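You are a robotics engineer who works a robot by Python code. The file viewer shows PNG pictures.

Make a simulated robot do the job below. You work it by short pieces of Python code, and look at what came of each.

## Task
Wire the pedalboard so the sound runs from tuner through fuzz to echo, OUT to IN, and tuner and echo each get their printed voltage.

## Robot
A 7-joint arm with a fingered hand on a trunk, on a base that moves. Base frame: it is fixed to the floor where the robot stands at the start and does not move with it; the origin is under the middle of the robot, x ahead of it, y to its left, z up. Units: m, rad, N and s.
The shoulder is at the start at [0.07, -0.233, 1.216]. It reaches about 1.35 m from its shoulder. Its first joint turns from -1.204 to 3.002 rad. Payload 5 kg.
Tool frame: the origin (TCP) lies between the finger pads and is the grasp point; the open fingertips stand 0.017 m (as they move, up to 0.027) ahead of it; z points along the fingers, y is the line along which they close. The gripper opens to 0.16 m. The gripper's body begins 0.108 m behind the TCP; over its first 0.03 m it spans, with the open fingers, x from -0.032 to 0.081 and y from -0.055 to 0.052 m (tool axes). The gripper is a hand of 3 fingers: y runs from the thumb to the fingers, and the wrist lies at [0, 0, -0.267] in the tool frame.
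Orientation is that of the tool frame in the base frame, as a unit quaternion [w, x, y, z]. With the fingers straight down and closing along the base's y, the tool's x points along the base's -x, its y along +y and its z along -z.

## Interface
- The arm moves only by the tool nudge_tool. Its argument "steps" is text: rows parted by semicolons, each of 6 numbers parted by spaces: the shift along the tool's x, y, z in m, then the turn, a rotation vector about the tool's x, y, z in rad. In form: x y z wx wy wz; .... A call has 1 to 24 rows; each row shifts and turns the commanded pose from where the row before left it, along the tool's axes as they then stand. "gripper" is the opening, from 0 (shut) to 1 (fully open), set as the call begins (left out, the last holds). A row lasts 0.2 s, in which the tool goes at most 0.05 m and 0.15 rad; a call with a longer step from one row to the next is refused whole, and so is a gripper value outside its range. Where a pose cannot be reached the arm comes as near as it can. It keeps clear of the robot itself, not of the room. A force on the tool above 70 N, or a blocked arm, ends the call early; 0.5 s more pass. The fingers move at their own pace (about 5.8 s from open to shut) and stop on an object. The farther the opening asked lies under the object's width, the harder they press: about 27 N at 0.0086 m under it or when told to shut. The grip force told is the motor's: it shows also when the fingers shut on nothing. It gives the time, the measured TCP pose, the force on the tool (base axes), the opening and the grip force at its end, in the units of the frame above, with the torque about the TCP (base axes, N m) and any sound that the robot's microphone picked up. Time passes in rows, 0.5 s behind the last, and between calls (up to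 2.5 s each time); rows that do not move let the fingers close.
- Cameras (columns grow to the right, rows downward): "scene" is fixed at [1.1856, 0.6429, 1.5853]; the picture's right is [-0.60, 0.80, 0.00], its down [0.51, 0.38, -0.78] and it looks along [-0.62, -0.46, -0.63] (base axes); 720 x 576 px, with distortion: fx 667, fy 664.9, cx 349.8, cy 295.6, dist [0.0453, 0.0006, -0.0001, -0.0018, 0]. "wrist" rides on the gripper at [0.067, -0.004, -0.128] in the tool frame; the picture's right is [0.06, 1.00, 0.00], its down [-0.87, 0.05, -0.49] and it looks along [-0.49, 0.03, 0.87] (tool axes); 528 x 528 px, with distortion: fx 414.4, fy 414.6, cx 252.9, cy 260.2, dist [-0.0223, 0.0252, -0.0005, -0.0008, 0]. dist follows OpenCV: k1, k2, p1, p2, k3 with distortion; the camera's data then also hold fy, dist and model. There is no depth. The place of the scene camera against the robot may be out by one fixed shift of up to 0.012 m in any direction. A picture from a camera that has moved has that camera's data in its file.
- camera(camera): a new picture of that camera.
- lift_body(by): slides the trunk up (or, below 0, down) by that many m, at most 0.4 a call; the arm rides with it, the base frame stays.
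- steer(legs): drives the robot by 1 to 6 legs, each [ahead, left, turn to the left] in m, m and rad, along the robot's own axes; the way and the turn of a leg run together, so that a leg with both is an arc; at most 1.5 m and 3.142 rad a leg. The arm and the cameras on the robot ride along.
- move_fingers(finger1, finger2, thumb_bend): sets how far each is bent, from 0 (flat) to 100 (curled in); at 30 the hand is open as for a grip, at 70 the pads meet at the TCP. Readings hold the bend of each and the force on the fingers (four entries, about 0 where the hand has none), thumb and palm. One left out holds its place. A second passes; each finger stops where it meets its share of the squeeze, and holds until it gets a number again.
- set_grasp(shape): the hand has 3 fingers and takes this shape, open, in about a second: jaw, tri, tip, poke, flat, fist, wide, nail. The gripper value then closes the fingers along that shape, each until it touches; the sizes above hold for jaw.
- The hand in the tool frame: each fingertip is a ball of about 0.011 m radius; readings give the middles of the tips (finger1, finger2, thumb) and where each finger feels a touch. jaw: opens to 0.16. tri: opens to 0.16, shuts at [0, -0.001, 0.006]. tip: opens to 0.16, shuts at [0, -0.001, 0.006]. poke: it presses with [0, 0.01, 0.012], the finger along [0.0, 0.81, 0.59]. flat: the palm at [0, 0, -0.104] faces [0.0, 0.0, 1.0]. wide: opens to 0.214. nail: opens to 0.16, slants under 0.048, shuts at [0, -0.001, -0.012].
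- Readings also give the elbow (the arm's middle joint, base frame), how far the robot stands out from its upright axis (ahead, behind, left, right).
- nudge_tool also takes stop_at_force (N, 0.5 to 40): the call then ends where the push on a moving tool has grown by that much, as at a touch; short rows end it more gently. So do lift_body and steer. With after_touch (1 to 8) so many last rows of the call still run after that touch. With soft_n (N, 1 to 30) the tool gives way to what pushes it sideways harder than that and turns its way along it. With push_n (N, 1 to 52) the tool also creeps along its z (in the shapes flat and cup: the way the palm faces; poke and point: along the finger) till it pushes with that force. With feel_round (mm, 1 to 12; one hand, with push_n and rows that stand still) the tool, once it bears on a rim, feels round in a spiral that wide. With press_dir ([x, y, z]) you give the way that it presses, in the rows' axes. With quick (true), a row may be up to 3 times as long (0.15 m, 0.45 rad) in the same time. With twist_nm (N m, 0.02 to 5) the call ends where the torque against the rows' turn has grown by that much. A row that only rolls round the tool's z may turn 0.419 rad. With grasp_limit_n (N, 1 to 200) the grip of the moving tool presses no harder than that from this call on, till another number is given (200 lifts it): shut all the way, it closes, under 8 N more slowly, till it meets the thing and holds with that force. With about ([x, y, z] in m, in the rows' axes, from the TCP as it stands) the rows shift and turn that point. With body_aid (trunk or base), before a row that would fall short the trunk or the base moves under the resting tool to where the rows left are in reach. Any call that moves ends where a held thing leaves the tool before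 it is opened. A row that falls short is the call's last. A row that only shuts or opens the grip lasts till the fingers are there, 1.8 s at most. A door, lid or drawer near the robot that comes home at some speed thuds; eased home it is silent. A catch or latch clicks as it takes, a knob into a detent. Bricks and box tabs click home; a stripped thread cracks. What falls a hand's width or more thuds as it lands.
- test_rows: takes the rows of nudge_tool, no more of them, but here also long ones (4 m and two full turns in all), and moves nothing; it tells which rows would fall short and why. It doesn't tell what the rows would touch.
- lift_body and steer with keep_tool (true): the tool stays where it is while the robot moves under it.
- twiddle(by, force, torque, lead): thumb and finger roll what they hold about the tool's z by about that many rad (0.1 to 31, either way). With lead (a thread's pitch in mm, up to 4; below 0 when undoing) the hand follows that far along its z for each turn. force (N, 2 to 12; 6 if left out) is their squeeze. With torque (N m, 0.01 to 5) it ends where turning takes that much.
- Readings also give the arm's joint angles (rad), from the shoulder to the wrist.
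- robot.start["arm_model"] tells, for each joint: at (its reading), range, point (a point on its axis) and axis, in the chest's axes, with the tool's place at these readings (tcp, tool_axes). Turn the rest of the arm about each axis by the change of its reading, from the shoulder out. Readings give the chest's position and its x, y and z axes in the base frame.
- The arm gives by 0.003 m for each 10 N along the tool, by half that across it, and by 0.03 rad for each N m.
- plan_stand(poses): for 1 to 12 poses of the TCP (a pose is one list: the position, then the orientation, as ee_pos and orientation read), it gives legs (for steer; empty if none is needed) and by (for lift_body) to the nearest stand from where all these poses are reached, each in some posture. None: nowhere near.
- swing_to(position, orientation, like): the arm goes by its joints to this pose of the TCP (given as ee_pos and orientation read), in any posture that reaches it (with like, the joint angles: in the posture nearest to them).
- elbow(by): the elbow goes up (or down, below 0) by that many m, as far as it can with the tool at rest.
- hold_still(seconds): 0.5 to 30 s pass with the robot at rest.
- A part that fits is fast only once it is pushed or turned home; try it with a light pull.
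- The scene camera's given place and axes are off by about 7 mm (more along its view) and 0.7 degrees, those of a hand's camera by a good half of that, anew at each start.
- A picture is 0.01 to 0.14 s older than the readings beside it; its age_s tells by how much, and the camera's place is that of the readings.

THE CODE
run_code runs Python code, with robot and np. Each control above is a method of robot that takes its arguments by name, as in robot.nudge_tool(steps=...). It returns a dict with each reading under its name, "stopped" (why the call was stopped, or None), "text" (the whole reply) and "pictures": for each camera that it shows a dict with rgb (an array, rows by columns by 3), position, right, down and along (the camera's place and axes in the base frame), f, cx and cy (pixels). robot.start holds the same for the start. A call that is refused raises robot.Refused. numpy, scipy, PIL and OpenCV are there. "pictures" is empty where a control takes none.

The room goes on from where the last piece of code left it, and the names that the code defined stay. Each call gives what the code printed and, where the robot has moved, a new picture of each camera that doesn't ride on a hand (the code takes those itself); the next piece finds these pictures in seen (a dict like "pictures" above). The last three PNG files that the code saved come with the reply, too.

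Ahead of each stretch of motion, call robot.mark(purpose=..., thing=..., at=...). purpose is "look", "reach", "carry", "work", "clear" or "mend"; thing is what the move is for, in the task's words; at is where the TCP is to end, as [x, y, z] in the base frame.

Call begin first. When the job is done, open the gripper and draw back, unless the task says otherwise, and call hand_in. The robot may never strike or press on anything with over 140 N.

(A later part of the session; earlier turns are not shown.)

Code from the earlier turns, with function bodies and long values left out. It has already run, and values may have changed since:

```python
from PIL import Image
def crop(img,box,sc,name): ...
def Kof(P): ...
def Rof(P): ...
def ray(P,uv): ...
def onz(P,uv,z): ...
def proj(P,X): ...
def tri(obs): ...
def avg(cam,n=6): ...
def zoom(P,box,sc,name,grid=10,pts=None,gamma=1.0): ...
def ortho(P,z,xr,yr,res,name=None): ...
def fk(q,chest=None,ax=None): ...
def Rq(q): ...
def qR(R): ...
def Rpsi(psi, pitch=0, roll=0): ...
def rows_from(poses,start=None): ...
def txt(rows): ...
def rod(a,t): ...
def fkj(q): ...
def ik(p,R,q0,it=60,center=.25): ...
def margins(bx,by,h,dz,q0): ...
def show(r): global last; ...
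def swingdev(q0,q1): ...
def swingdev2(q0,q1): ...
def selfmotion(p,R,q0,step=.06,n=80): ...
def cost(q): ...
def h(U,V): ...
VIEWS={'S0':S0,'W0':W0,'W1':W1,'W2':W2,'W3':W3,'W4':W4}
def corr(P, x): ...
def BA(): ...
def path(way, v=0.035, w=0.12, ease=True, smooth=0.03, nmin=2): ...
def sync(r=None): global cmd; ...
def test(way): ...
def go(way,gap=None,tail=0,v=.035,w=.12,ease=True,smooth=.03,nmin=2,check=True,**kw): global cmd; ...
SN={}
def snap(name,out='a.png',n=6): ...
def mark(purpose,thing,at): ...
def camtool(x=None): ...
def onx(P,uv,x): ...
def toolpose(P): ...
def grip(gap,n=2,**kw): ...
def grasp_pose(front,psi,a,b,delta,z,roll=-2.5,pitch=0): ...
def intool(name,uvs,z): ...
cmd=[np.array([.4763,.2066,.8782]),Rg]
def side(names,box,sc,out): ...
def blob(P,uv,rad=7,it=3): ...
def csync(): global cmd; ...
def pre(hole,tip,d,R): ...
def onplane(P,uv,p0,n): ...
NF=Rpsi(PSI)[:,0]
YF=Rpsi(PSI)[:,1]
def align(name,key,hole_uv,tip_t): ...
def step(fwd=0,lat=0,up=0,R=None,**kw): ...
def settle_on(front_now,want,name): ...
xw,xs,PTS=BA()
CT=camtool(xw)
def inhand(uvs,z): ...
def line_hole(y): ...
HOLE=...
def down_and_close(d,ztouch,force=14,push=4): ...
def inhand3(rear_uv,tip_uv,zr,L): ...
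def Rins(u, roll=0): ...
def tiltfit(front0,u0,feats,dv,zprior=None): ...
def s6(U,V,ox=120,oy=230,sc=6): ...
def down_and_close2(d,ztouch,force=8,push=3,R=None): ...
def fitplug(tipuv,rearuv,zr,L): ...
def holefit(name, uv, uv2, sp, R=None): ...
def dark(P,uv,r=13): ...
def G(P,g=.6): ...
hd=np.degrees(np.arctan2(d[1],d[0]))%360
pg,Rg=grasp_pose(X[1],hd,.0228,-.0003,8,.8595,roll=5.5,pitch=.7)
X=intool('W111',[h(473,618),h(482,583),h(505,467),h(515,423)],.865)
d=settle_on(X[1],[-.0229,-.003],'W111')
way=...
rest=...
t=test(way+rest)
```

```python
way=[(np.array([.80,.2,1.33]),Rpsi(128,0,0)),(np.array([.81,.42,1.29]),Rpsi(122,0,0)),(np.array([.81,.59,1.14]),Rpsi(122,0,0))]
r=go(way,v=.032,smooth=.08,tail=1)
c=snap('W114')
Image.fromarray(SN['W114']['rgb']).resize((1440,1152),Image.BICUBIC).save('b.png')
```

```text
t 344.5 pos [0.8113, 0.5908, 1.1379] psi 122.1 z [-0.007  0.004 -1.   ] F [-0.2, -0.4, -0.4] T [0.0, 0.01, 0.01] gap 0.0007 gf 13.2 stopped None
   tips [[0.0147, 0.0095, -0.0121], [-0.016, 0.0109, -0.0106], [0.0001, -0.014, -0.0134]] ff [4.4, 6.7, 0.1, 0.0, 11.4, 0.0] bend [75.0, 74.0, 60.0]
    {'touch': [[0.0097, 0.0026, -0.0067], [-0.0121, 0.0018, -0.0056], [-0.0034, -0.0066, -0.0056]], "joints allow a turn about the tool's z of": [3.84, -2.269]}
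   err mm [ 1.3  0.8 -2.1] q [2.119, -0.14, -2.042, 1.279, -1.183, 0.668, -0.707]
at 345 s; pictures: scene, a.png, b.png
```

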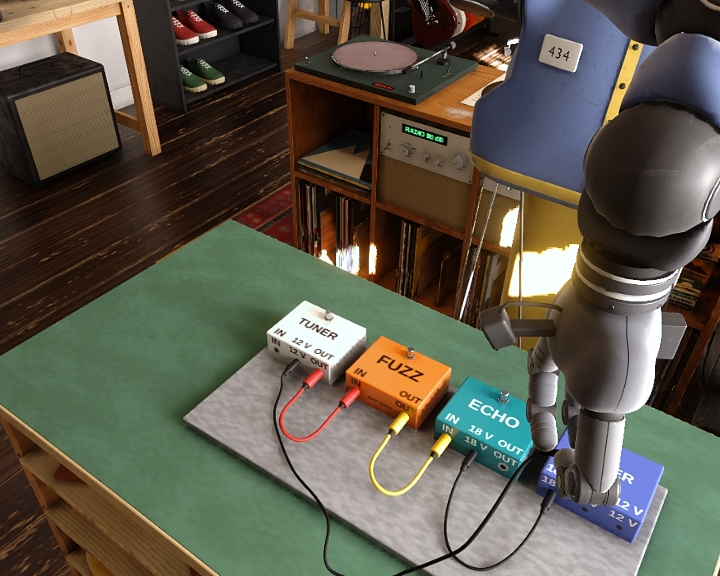

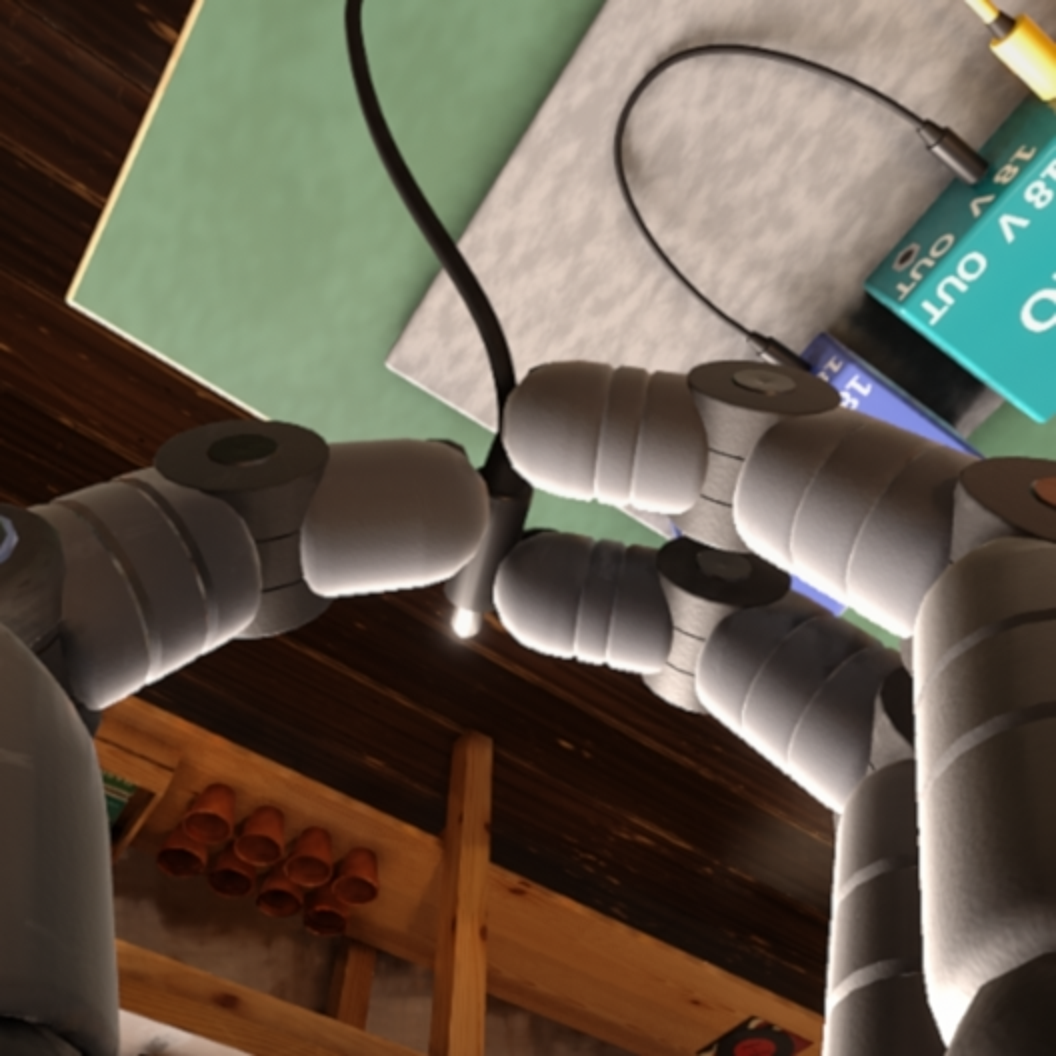

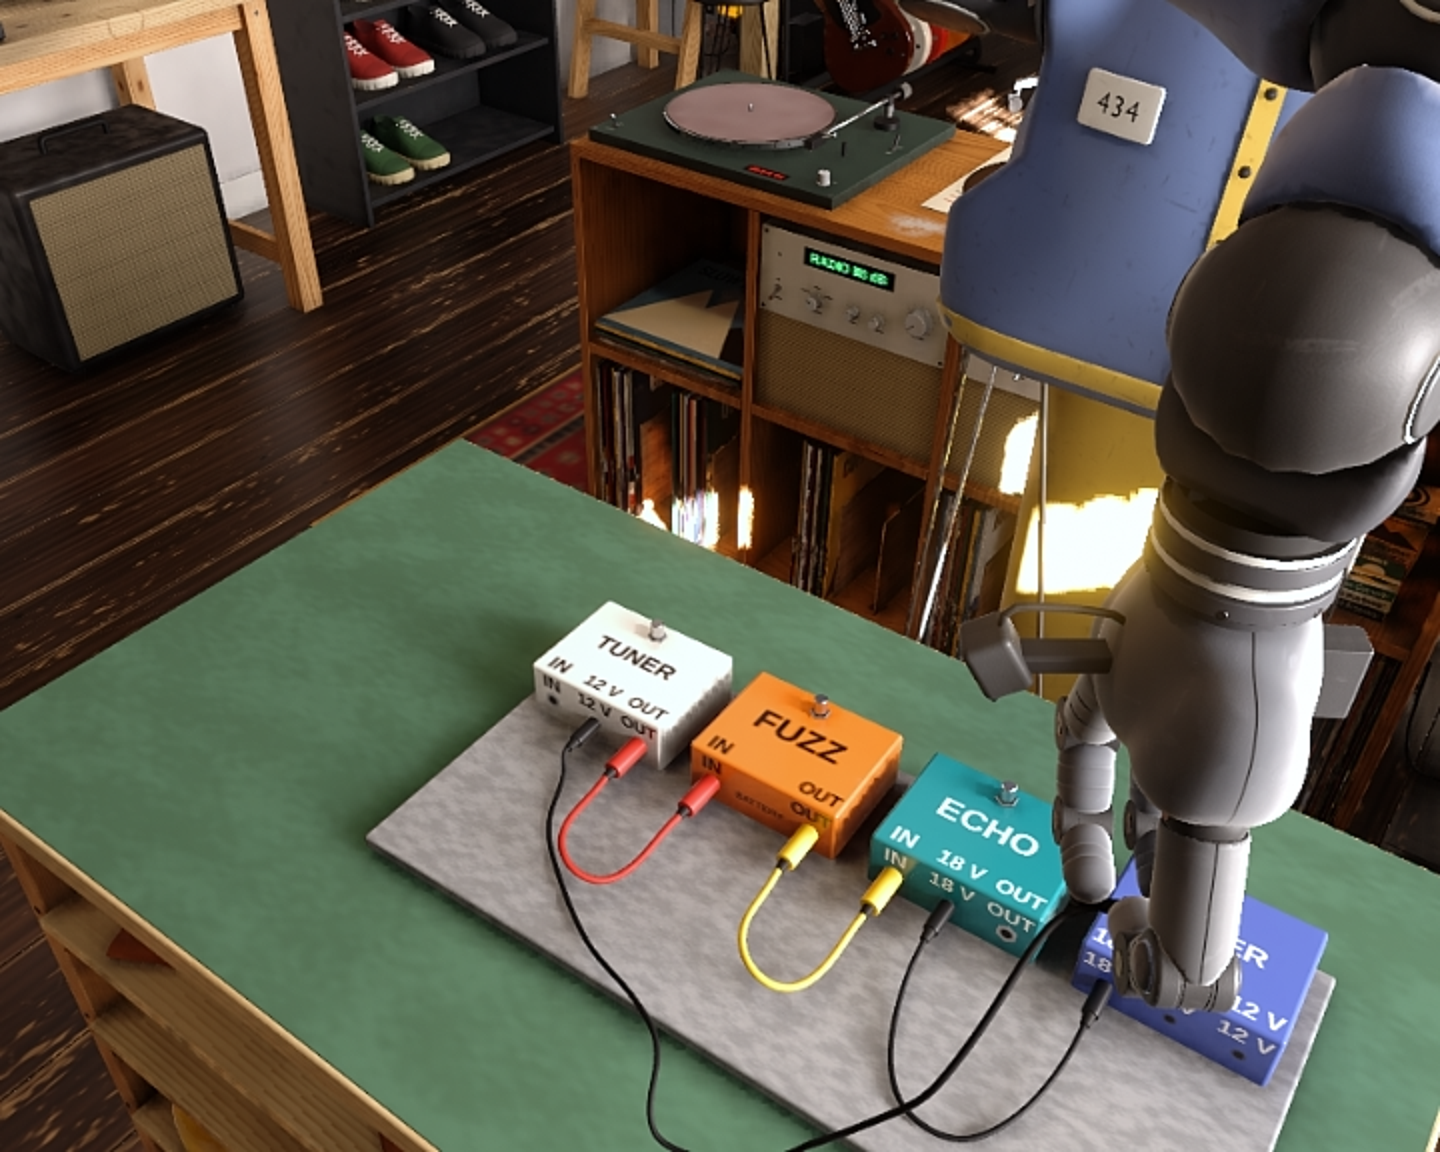

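```python
L=np.linalg.norm(onz(CT,(231.3,318.3),-.0043)-onz(CT,(251.3,244.5),-.005));print(L)
T,u=fitplug((232,317.5),(251.3,244),-.0048,L)
csync()
Ri=Rins(u,0);pp=pre(HOLE['p12']+[0,-.001,.001],T,.010,Ri);print(pp)
way=[(np.array([.775,.645,1.06]),Rpsi(150,0,0)),(np.array([.74,.655,.97]),Rpsi(180,0,0)),(pp+[.018,.002,.018],Ri),(pp,Ri)]
r=go(way,v=.02,w=.11,smooth=.04,tail=1)
c=snap('W115')
side(['W112','W115'],(200,200,290,360),6,'b.png')
zoom(VIEWS['W115'],(200,200,290,360),7,'c.png',10,gamma=0.5)
```

```text
0.031945979544726714
tip [-30.6  -4.9  -3.8] rear [ 0.9  0.6 -4.8] tilt 1.7 delta 9.8
[0.6972 0.6483 0.8897]
t 348.6 pos [0.698, 0.6466, 0.8892] psi -168.8 z [-0.027 -0.007 -1.   ] F [-0.2, 0.1, 1.0] T [-0.02, -0.02, 0.0] gap 0.0007 gf 13.2 stopped None
   tips [[0.0147, 0.0095, -0.0121], [-0.016, 0.0109, -0.0106], [0.0001, -0.014, -0.0134]] ff [3.8, 6.7, 0.0, 0.0, 11.5, 0.0] bend [75.0, 74.0, 60.0]
    {'touch': [[0.0097, 0.0027, -0.0071], [-0.0117, 0.002, -0.005], [-0.0035, -0.006, -0.0061]], "joints allow a turn about the tool's z of": [4.887, -1.571]}
   err mm [ 0.8 -1.7 -0.5] q [1.85, -0.22, -2.075, 1.449, -1.031, 0.351, -1.648]
at 349 s; pictures: scene, a.png, b.png, c.png
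```

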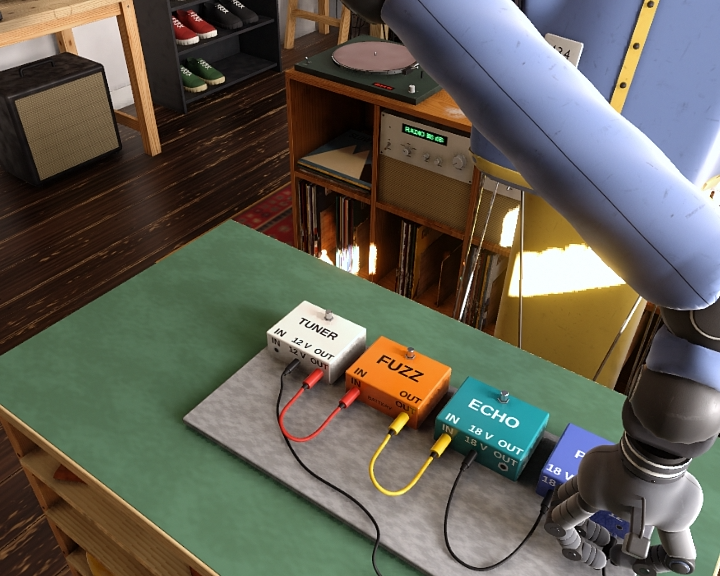

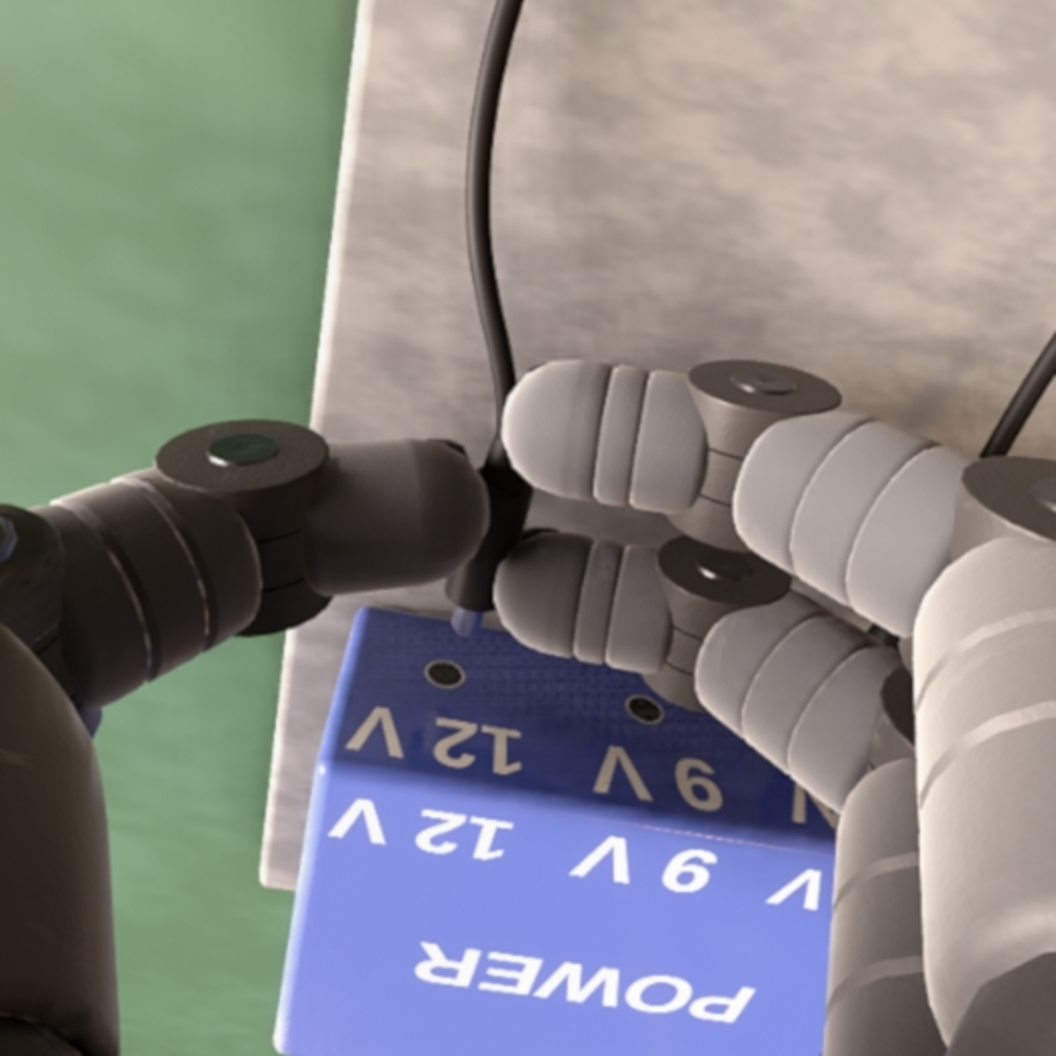

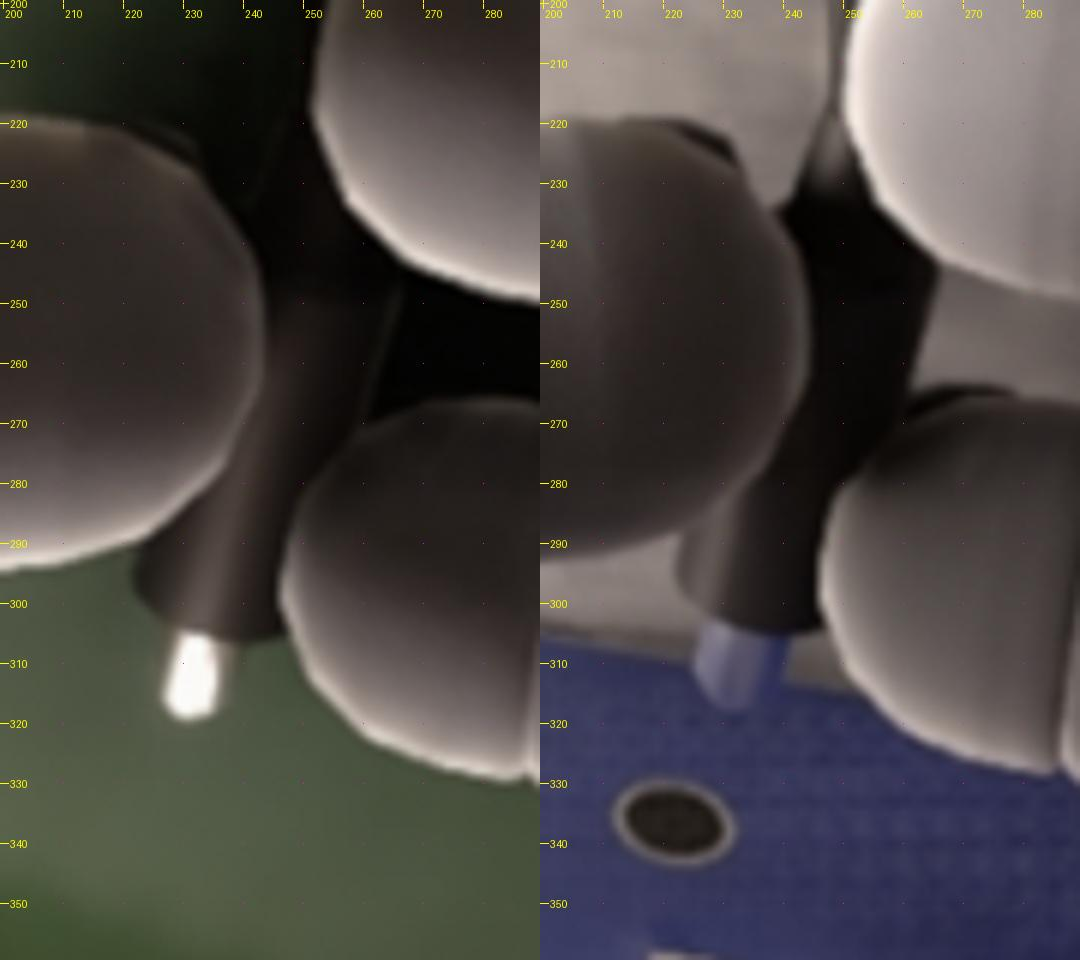

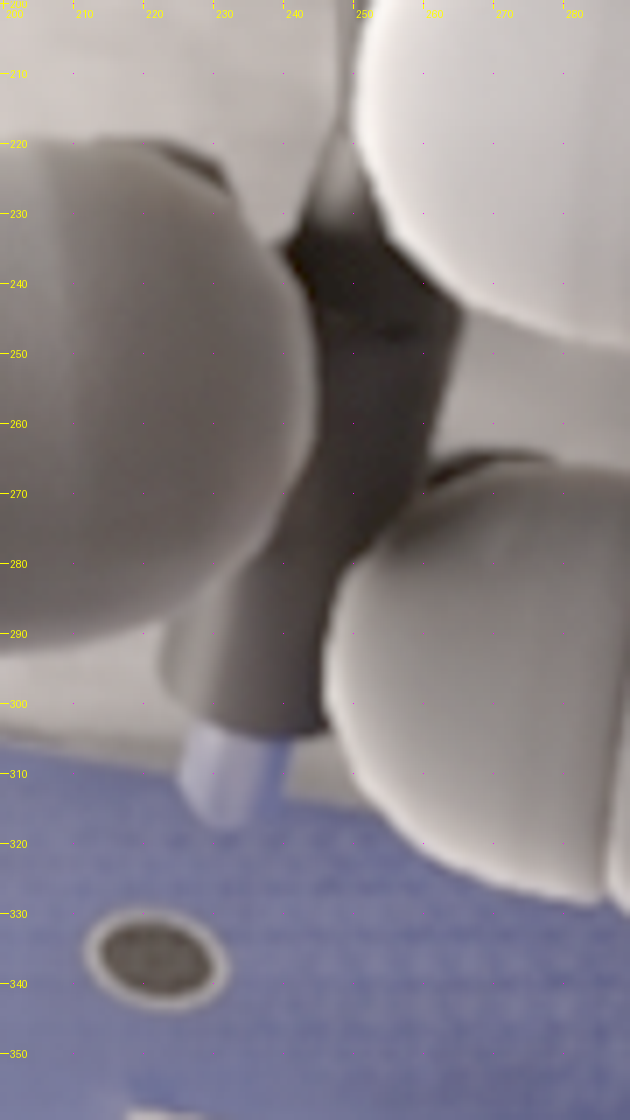

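```python
T,u=fitplug((231.3,316.4),(251.3,244.3),-.0049,L)
a_,b_=dark(VIEWS['W115'],(221.8,336.4)),dark(VIEWS['W115'],h(645,709));print(a_,b_)
Ht=holefit('W115',a_[0],b_[0],.040);e=cmd[1]@(Ht-T);print(Ht*1e3,'dist %.1f lat %.2f up %.2f'%(-e@NF*1e3,e@YF*1e3,e[2]*1e3))
al=align('W115','p12',a_[0],T)
if abs(al[2]-e[2])<.0015 and abs(e@YF)<.003:
    mark('work','long power lead plug into power 12 V',cmd[0]+e-NF*.0085)
    step(-e@NF-.0035,lat=e@YF,up=.7*e[2]+.3*al[2],tail=1)
    c=snap('W116')
    zoom(VIEWS['W116'],(200,270,270,360),11,'b.png',10,gamma=0.6)
```

```text
tip [-30.6  -5.2  -3.3] rear [ 0.8  0.6 -4.9] tilt 3.0 delta 10.4
((np.float64(221.90509471432935), np.float64(336.58890925756185)), np.float64(121.22222222222223)) ((np.float64(321.8822601785861), np.float64(354.2448799868928)), np.float64(113.02777777777777))
[-40.2355  -8.4571  -3.5213] dist 10.1 lat -1.59 up 0.57
hole [0.6563 0.6473 0.8953] tip [0.6656 0.6459 0.8941] dist 9.2 lateral(tool y) -1.68 up 1.28 tcp-cmd [-0.7 -1.6  0.3]
t 349.7 pos [0.6906, 0.6487, 0.8894] psi -168.8 z [-0.027 -0.007 -1.   ] F [-0.8, 0.3, 0.3] T [0.0, -0.02, -0.01] gap 0.0007 gf 13.2 stopped None
   tips [[0.0147, 0.0095, -0.0121], [-0.016, 0.0109, -0.0106], [0.0001, -0.014, -0.0134]] ff [3.7, 6.6, 0.1, 0.1, 11.5, 0.0] bend [75.0, 74.0, 60.0]
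    {'touch': [[0.0099, 0.0024, -0.0076], [-0.0119, 0.0024, -0.005], [-0.0024, -0.0055, -0.0057]], "joints allow a turn about the tool's z of": [4.712, -1.571]}
   err mm [ 0.  -1.  -1.1] q [1.85, -0.222, -2.07, 1.463, -1.033, 0.344, -1.635]
at 350 s; pictures: scene, a.png, b.png
```

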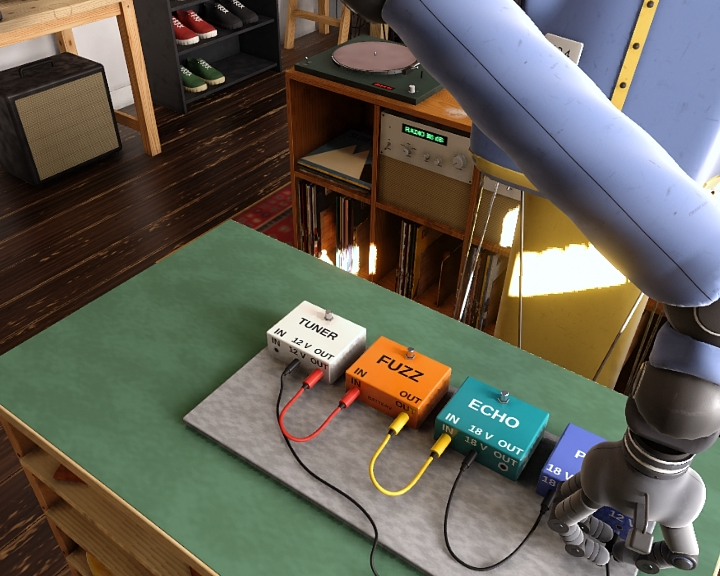

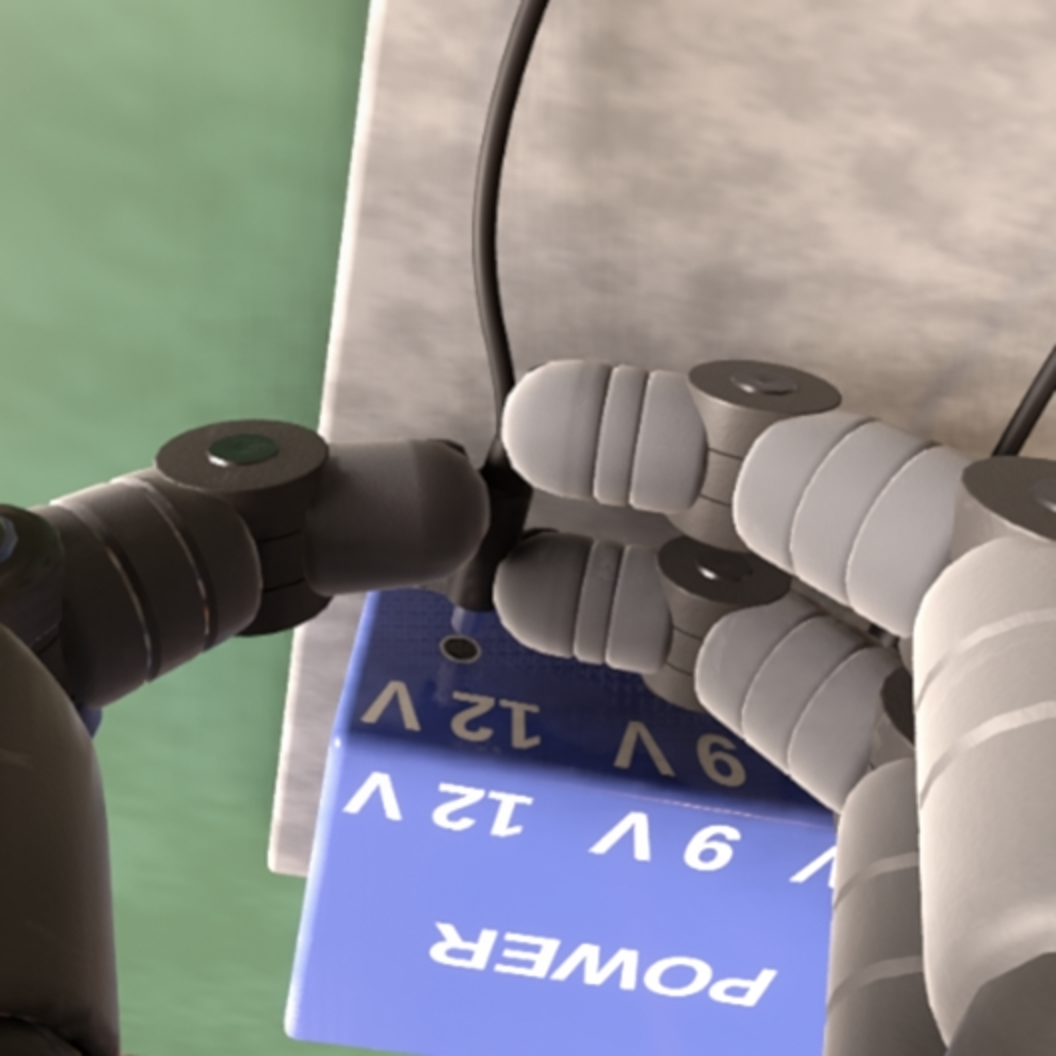

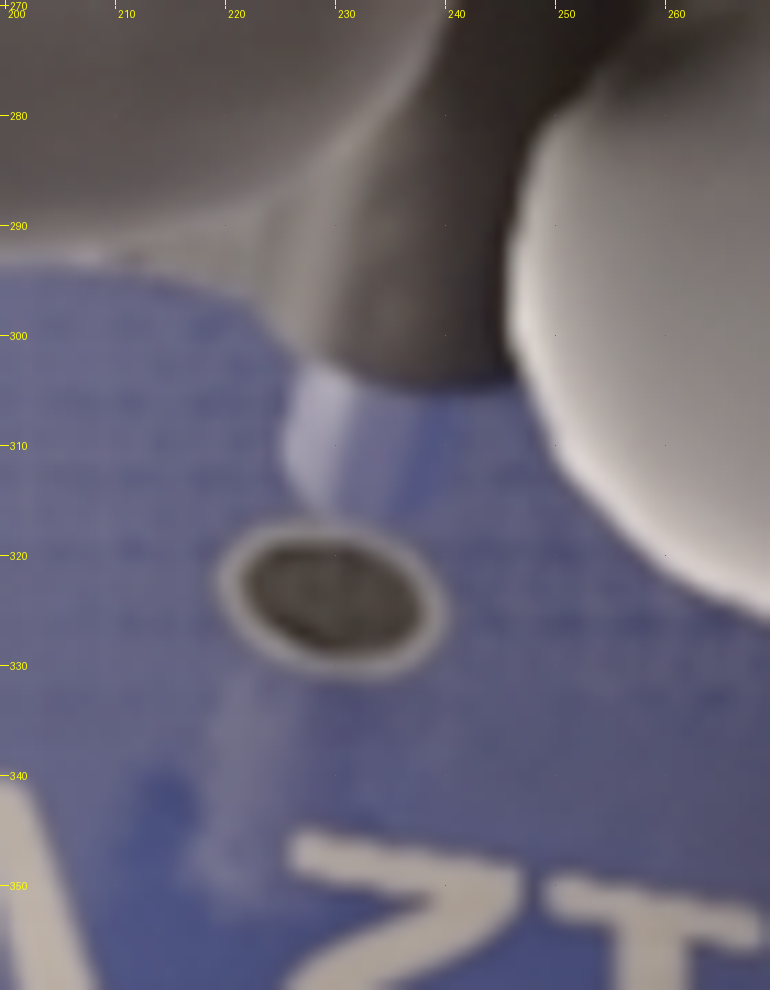

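```python
al=align('W116','p12',(229.6,323.9),T)
r=step(.0075,stop_at_force=3,v=.0015)
c=snap('W117')
zoom(VIEWS['W117'],(200,270,270,360),11,'b.png',10,gamma=0.6)
```

```text
hole [0.6564 0.647  0.8924] tip [0.6601 0.6472 0.8926] dist 3.7 lateral(tool y) 0.12 up -0.26 tcp-cmd [ 0.4 -1.6 -2. ]
t 351.2 pos [0.6834, 0.6494, 0.8898] psi -168.8 z [-0.027 -0.007 -1.   ] F [2.8, -0.3, 0.1] T [0.02, 0.01, 0.0] gap 0.0003 gf 13.6 stopped None
   tips [[0.0147, 0.0095, -0.0121], [-0.016, 0.0109, -0.0106], [0.0001, -0.014, -0.0134]] ff [3.9, 7.5, 0.0, 0.0, 11.7, 0.0] bend [75.0, 74.0, 60.0]
    {'touch': [[0.0103, 0.0031, -0.0075], [-0.0123, 0.002, -0.006], [-0.0031, -0.0057, -0.0066]], "joints allow a turn about the tool's z of": [4.712, -1.571]}
   err mm [ 0.3 -0.1 -0.7] q [1.852, -0.22, -2.065, 1.478, -1.035, 0.337, -1.623]
at 351 s; pictures: scene, a.png, b.png
```

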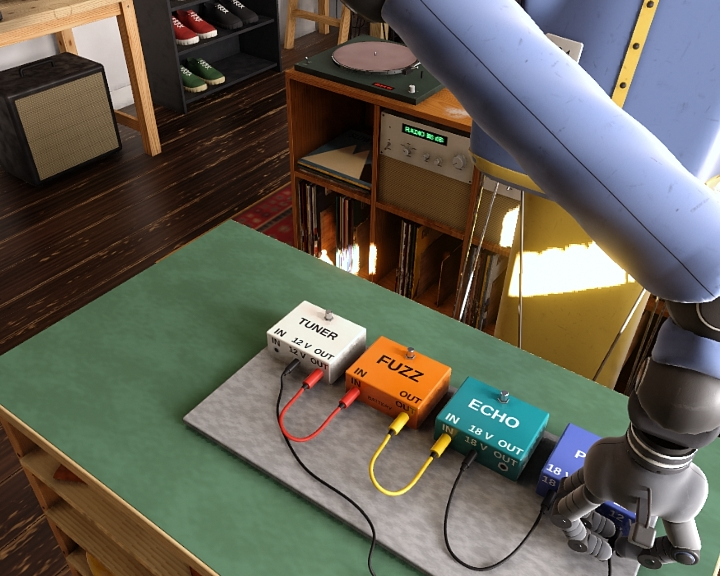

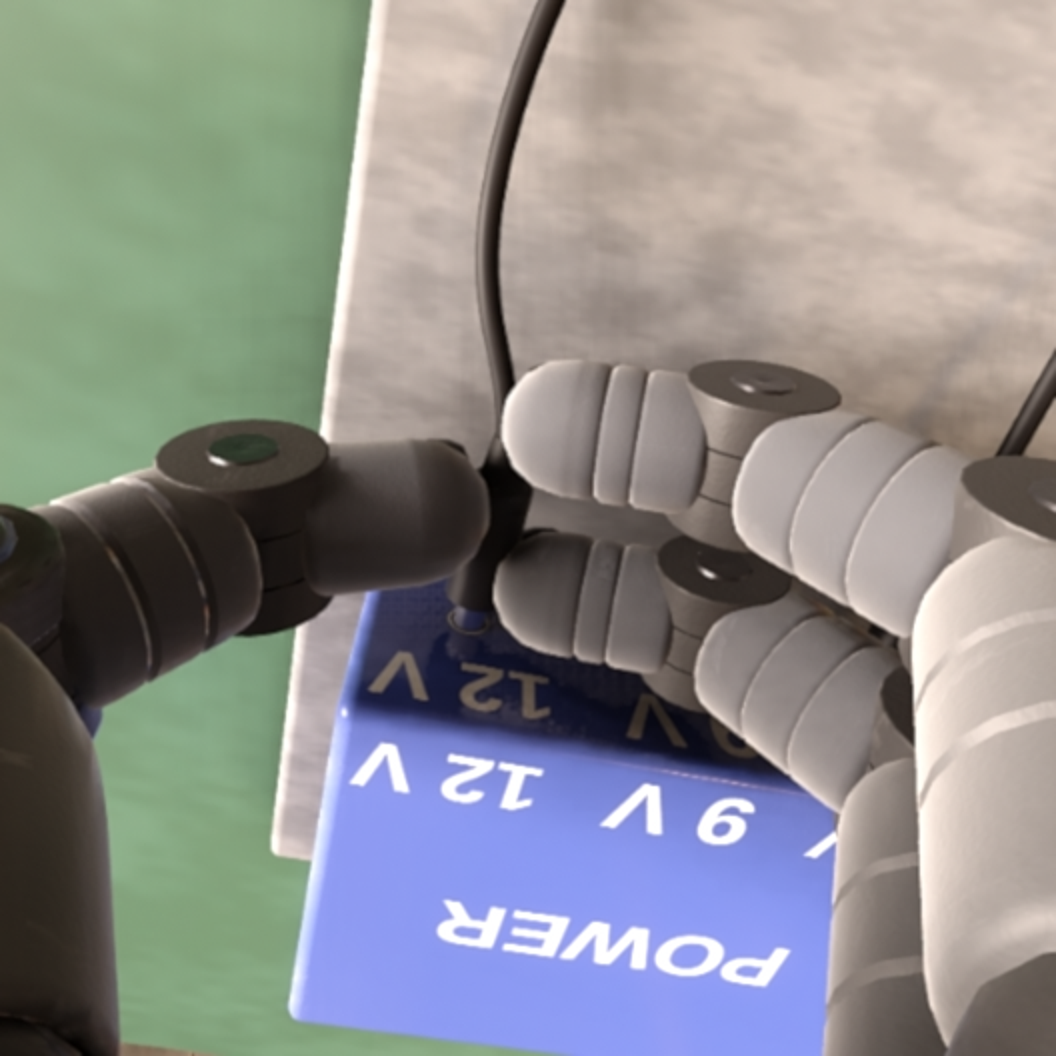

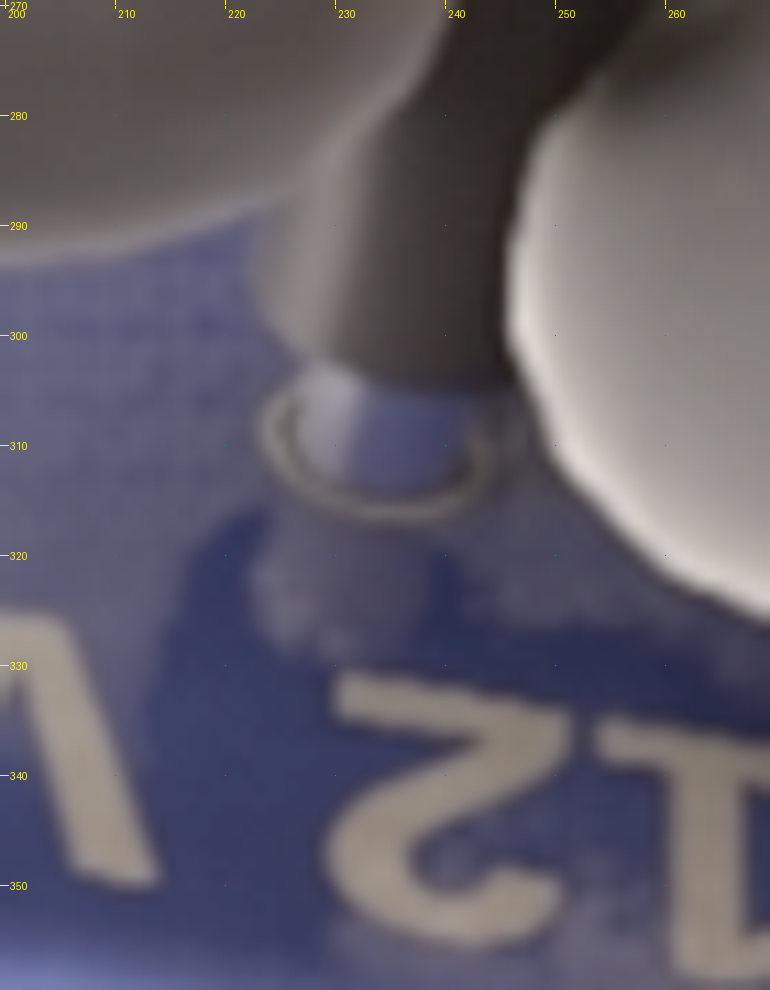

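```python
r=step(.0092,stop_at_force=16,grasp_limit_n=17,tail=1,v=.0015)
c=snap('W118')
zoom(VIEWS['W118'],(200,270,270,360),11,'b.png',10,gamma=0.6)
```

```text
t 353.0 pos [0.6776, 0.6474, 0.8897] psi -168.8 z [-0.027 -0.007 -1.   ] F [11.1, 1.3, -1.2] T [-0.01, 0.1, 0.04] gap 0.0002 gf 17.2 stopped None
   tips [[0.0147, 0.0095, -0.0121], [-0.016, 0.0109, -0.0106], [0.0001, -0.014, -0.0134]] ff [6.4, 13.6, 0.1, 0.1, 17.0, 0.0] bend [75.0, 74.0, 61.0]
    {'touch': [[0.0098, 0.003, -0.0074], [-0.0154, 0.0051, -0.0068], [-0.0029, -0.0057, -0.0051]], "joints allow a turn about the tool's z of": [4.712, -1.571], 'heard': 'snap'}
   err mm [ 3.7 -1.9 -0.8] q [1.854, -0.216, -2.058, 1.497, -1.037, 0.326, -1.609]
at 353 s; pictures: scene, a.png, b.png
```

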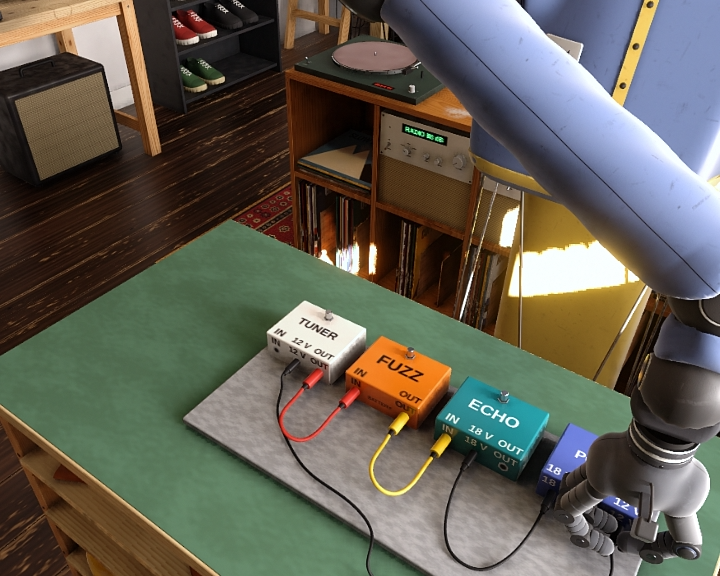

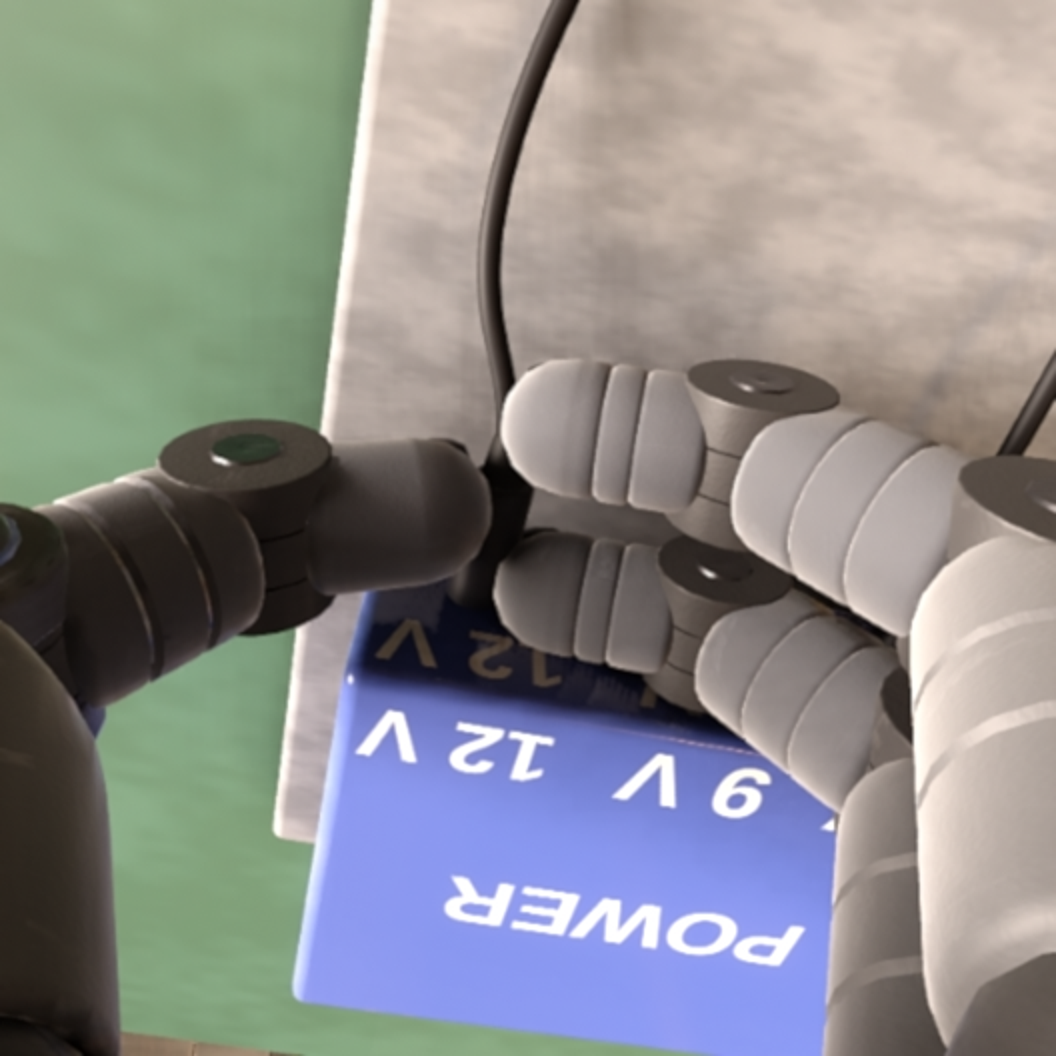

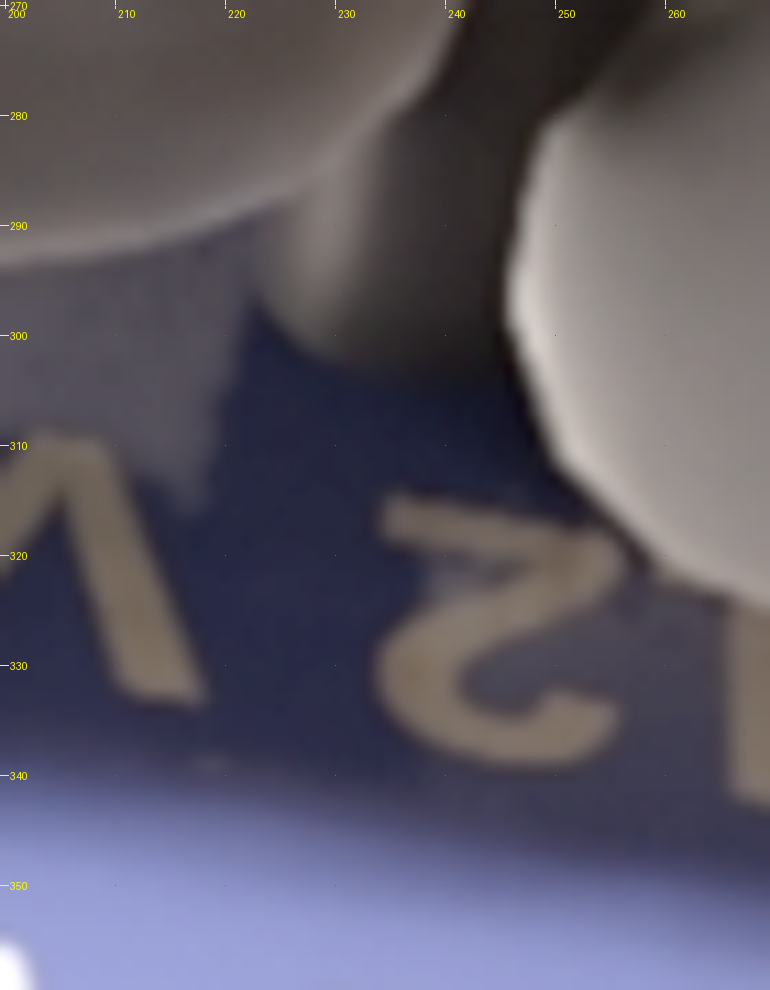

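```python
mark('work','light pull on power plug in power 12 V',cmd[0]+NF*.0054)
r=step(-.0054,tail=3)
c=snap('W119',out=None)
side(['W118','W119'],(200,230,290,360),6,'a.png')
```

```text
t 354.3 pos [0.6779, 0.6475, 0.8897] psi -168.6 z [-0.03  -0.005 -1.   ] F [-3.0, 0.8, -0.3] T [0.0, 0.05, 0.04] gap 0.0002 gf 16.7 stopped None
   tips [[0.0149, 0.0085, -0.0118], [-0.016, 0.0109, -0.0106], [0.0001, -0.014, -0.0134]] ff [4.6, 12.1, 0.1, 0.0, 16.3, 0.0] bend [75.0, 74.0, 61.0]
    {'mean force': [-2.2, 0.25, 0.15], 'touch': [[0.0091, 0.0037, -0.0069], [-0.014, 0.0037, -0.0043], [-0.0031, -0.0066, -0.0042]], "joints allow a turn about the tool's z of": [4.712, -1.571]}
   err mm [-1.4 -1.9 -0.8] q [1.852, -0.218, -2.059, 1.491, -1.035, 0.332, -1.616]
at 354 s; pictures: scene, a.png
```

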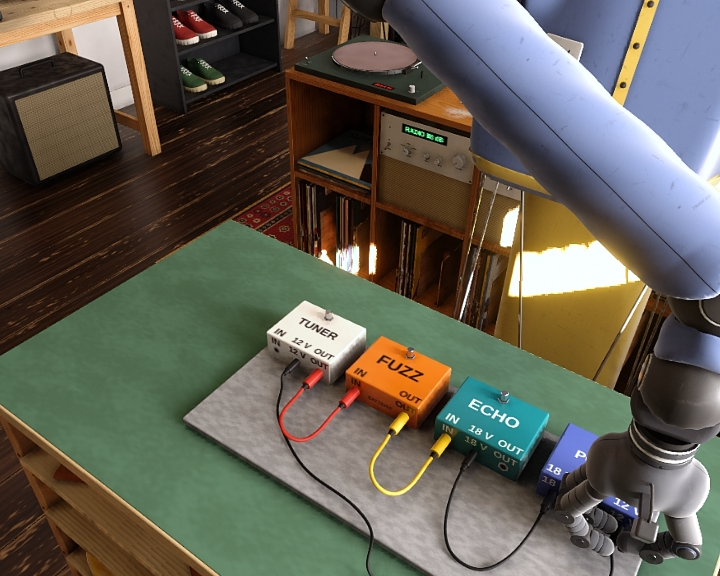

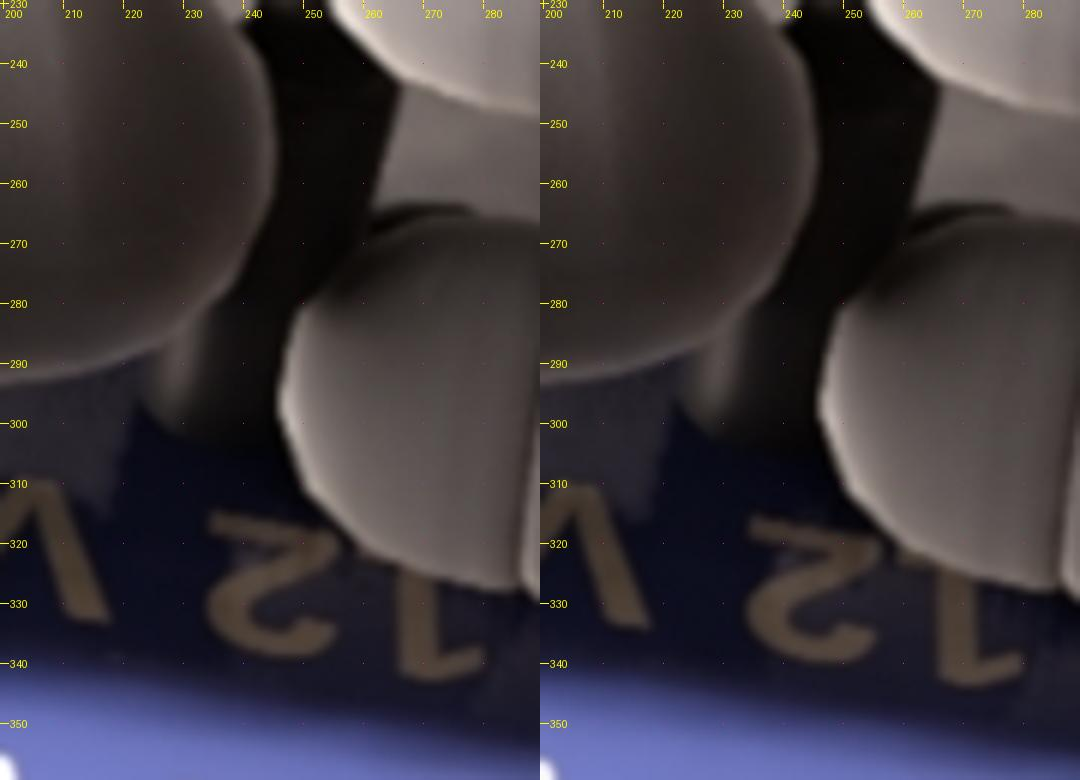

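```python
end=np.array([.735,.42,1.15]);p0=cmd[0].copy();R0=cmd[1].copy()
way=[(p0+[.015,-.02,.12],R0),(end,Rpsi(178,0,0))]
t=test([(p0+[.004,0,.045],R0)]+way);print(t)
mark('clear','power plug in power 12 V',end)
grip(.017,n=1,grasp_limit_n=8)
go([(p0+[.004,0,.045],R0)],v=.015,ease=False,check=False)
c=snap('W120',out='c.png',n=3)
go(way,gap=.16,v=.025,smooth=.08,tail=3)
c=snap('W121',n=8)
```

```text
every row is in reach
t 355.3 pos [0.6781, 0.6484, 0.8904] psi -168.7 z [-0.028 -0.005 -1.   ] F [-0.2, 0.1, -0.4] T [-0.04, 0.02, 0.01] gap 0.0171 gf 0.1 stopped None
   tips [[0.0154, 0.019, -0.0124], [-0.0146, 0.0191, -0.0123], [-0.0002, -0.021, -0.0135]] ff [0.1, 0.0, 0.0, 0.0, 0.1, 0.0] bend [71.0, 71.0, 56.0]
    {'mean force': [-1.42, 0.19, -0.01], "joints allow a turn about the tool's z of": [4.712, -1.571]}
t 357.0 pos [0.6822, 0.6475, 0.935] psi -168.7 z [-0.028 -0.005 -1.   ] F [0.4, -0.5, -0.7] T [-0.02, -0.01, 0.01] gap 0.0174 gf 0.1 stopped None
   tips [[0.0154, 0.019, -0.0124], [-0.0146, 0.0191, -0.0123], [-0.0002, -0.021, -0.0135]] ff [0.1, 0.0, 0.0, 0.0, 0.0, 0.0] bend [71.0, 71.0, 57.0]
    {"joints allow a turn about the tool's z of": [4.712, -1.571]}
   err mm [-1.1 -1.9 -0.5] q [1.904, -0.204, -2.025, 1.497, -1.065, 0.377, -1.621]
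t 360.9 pos [0.7345, 0.4197, 1.1513] psi 177.9 z [ 0.004 -0.    -1.   ] F [0.6, -0.7, 0.2] T [0.01, -0.02, -0.03] gap 0.1591 gf 0.0 stopped None
   tips [[0.0149, 0.0902, 0.006], [-0.0156, 0.09, 0.0059], [-0.0007, -0.0919, 0.0051]] ff [0.0, 0.0, 0.0, 0.0, 0.0, 0.0] bend [30.0, 30.0, 30.0]
    {'mean force': [-0.04, 0.11, 0.0], "joints allow a turn about the tool's z of": [4.538, -1.745]}
   err mm [-0.5 -0.3  1.3] q [2.169, 0.206, -1.963, 1.744, -1.208, 0.517, -1.588]
at 361 s; pictures: scene, c.png, a.png
```

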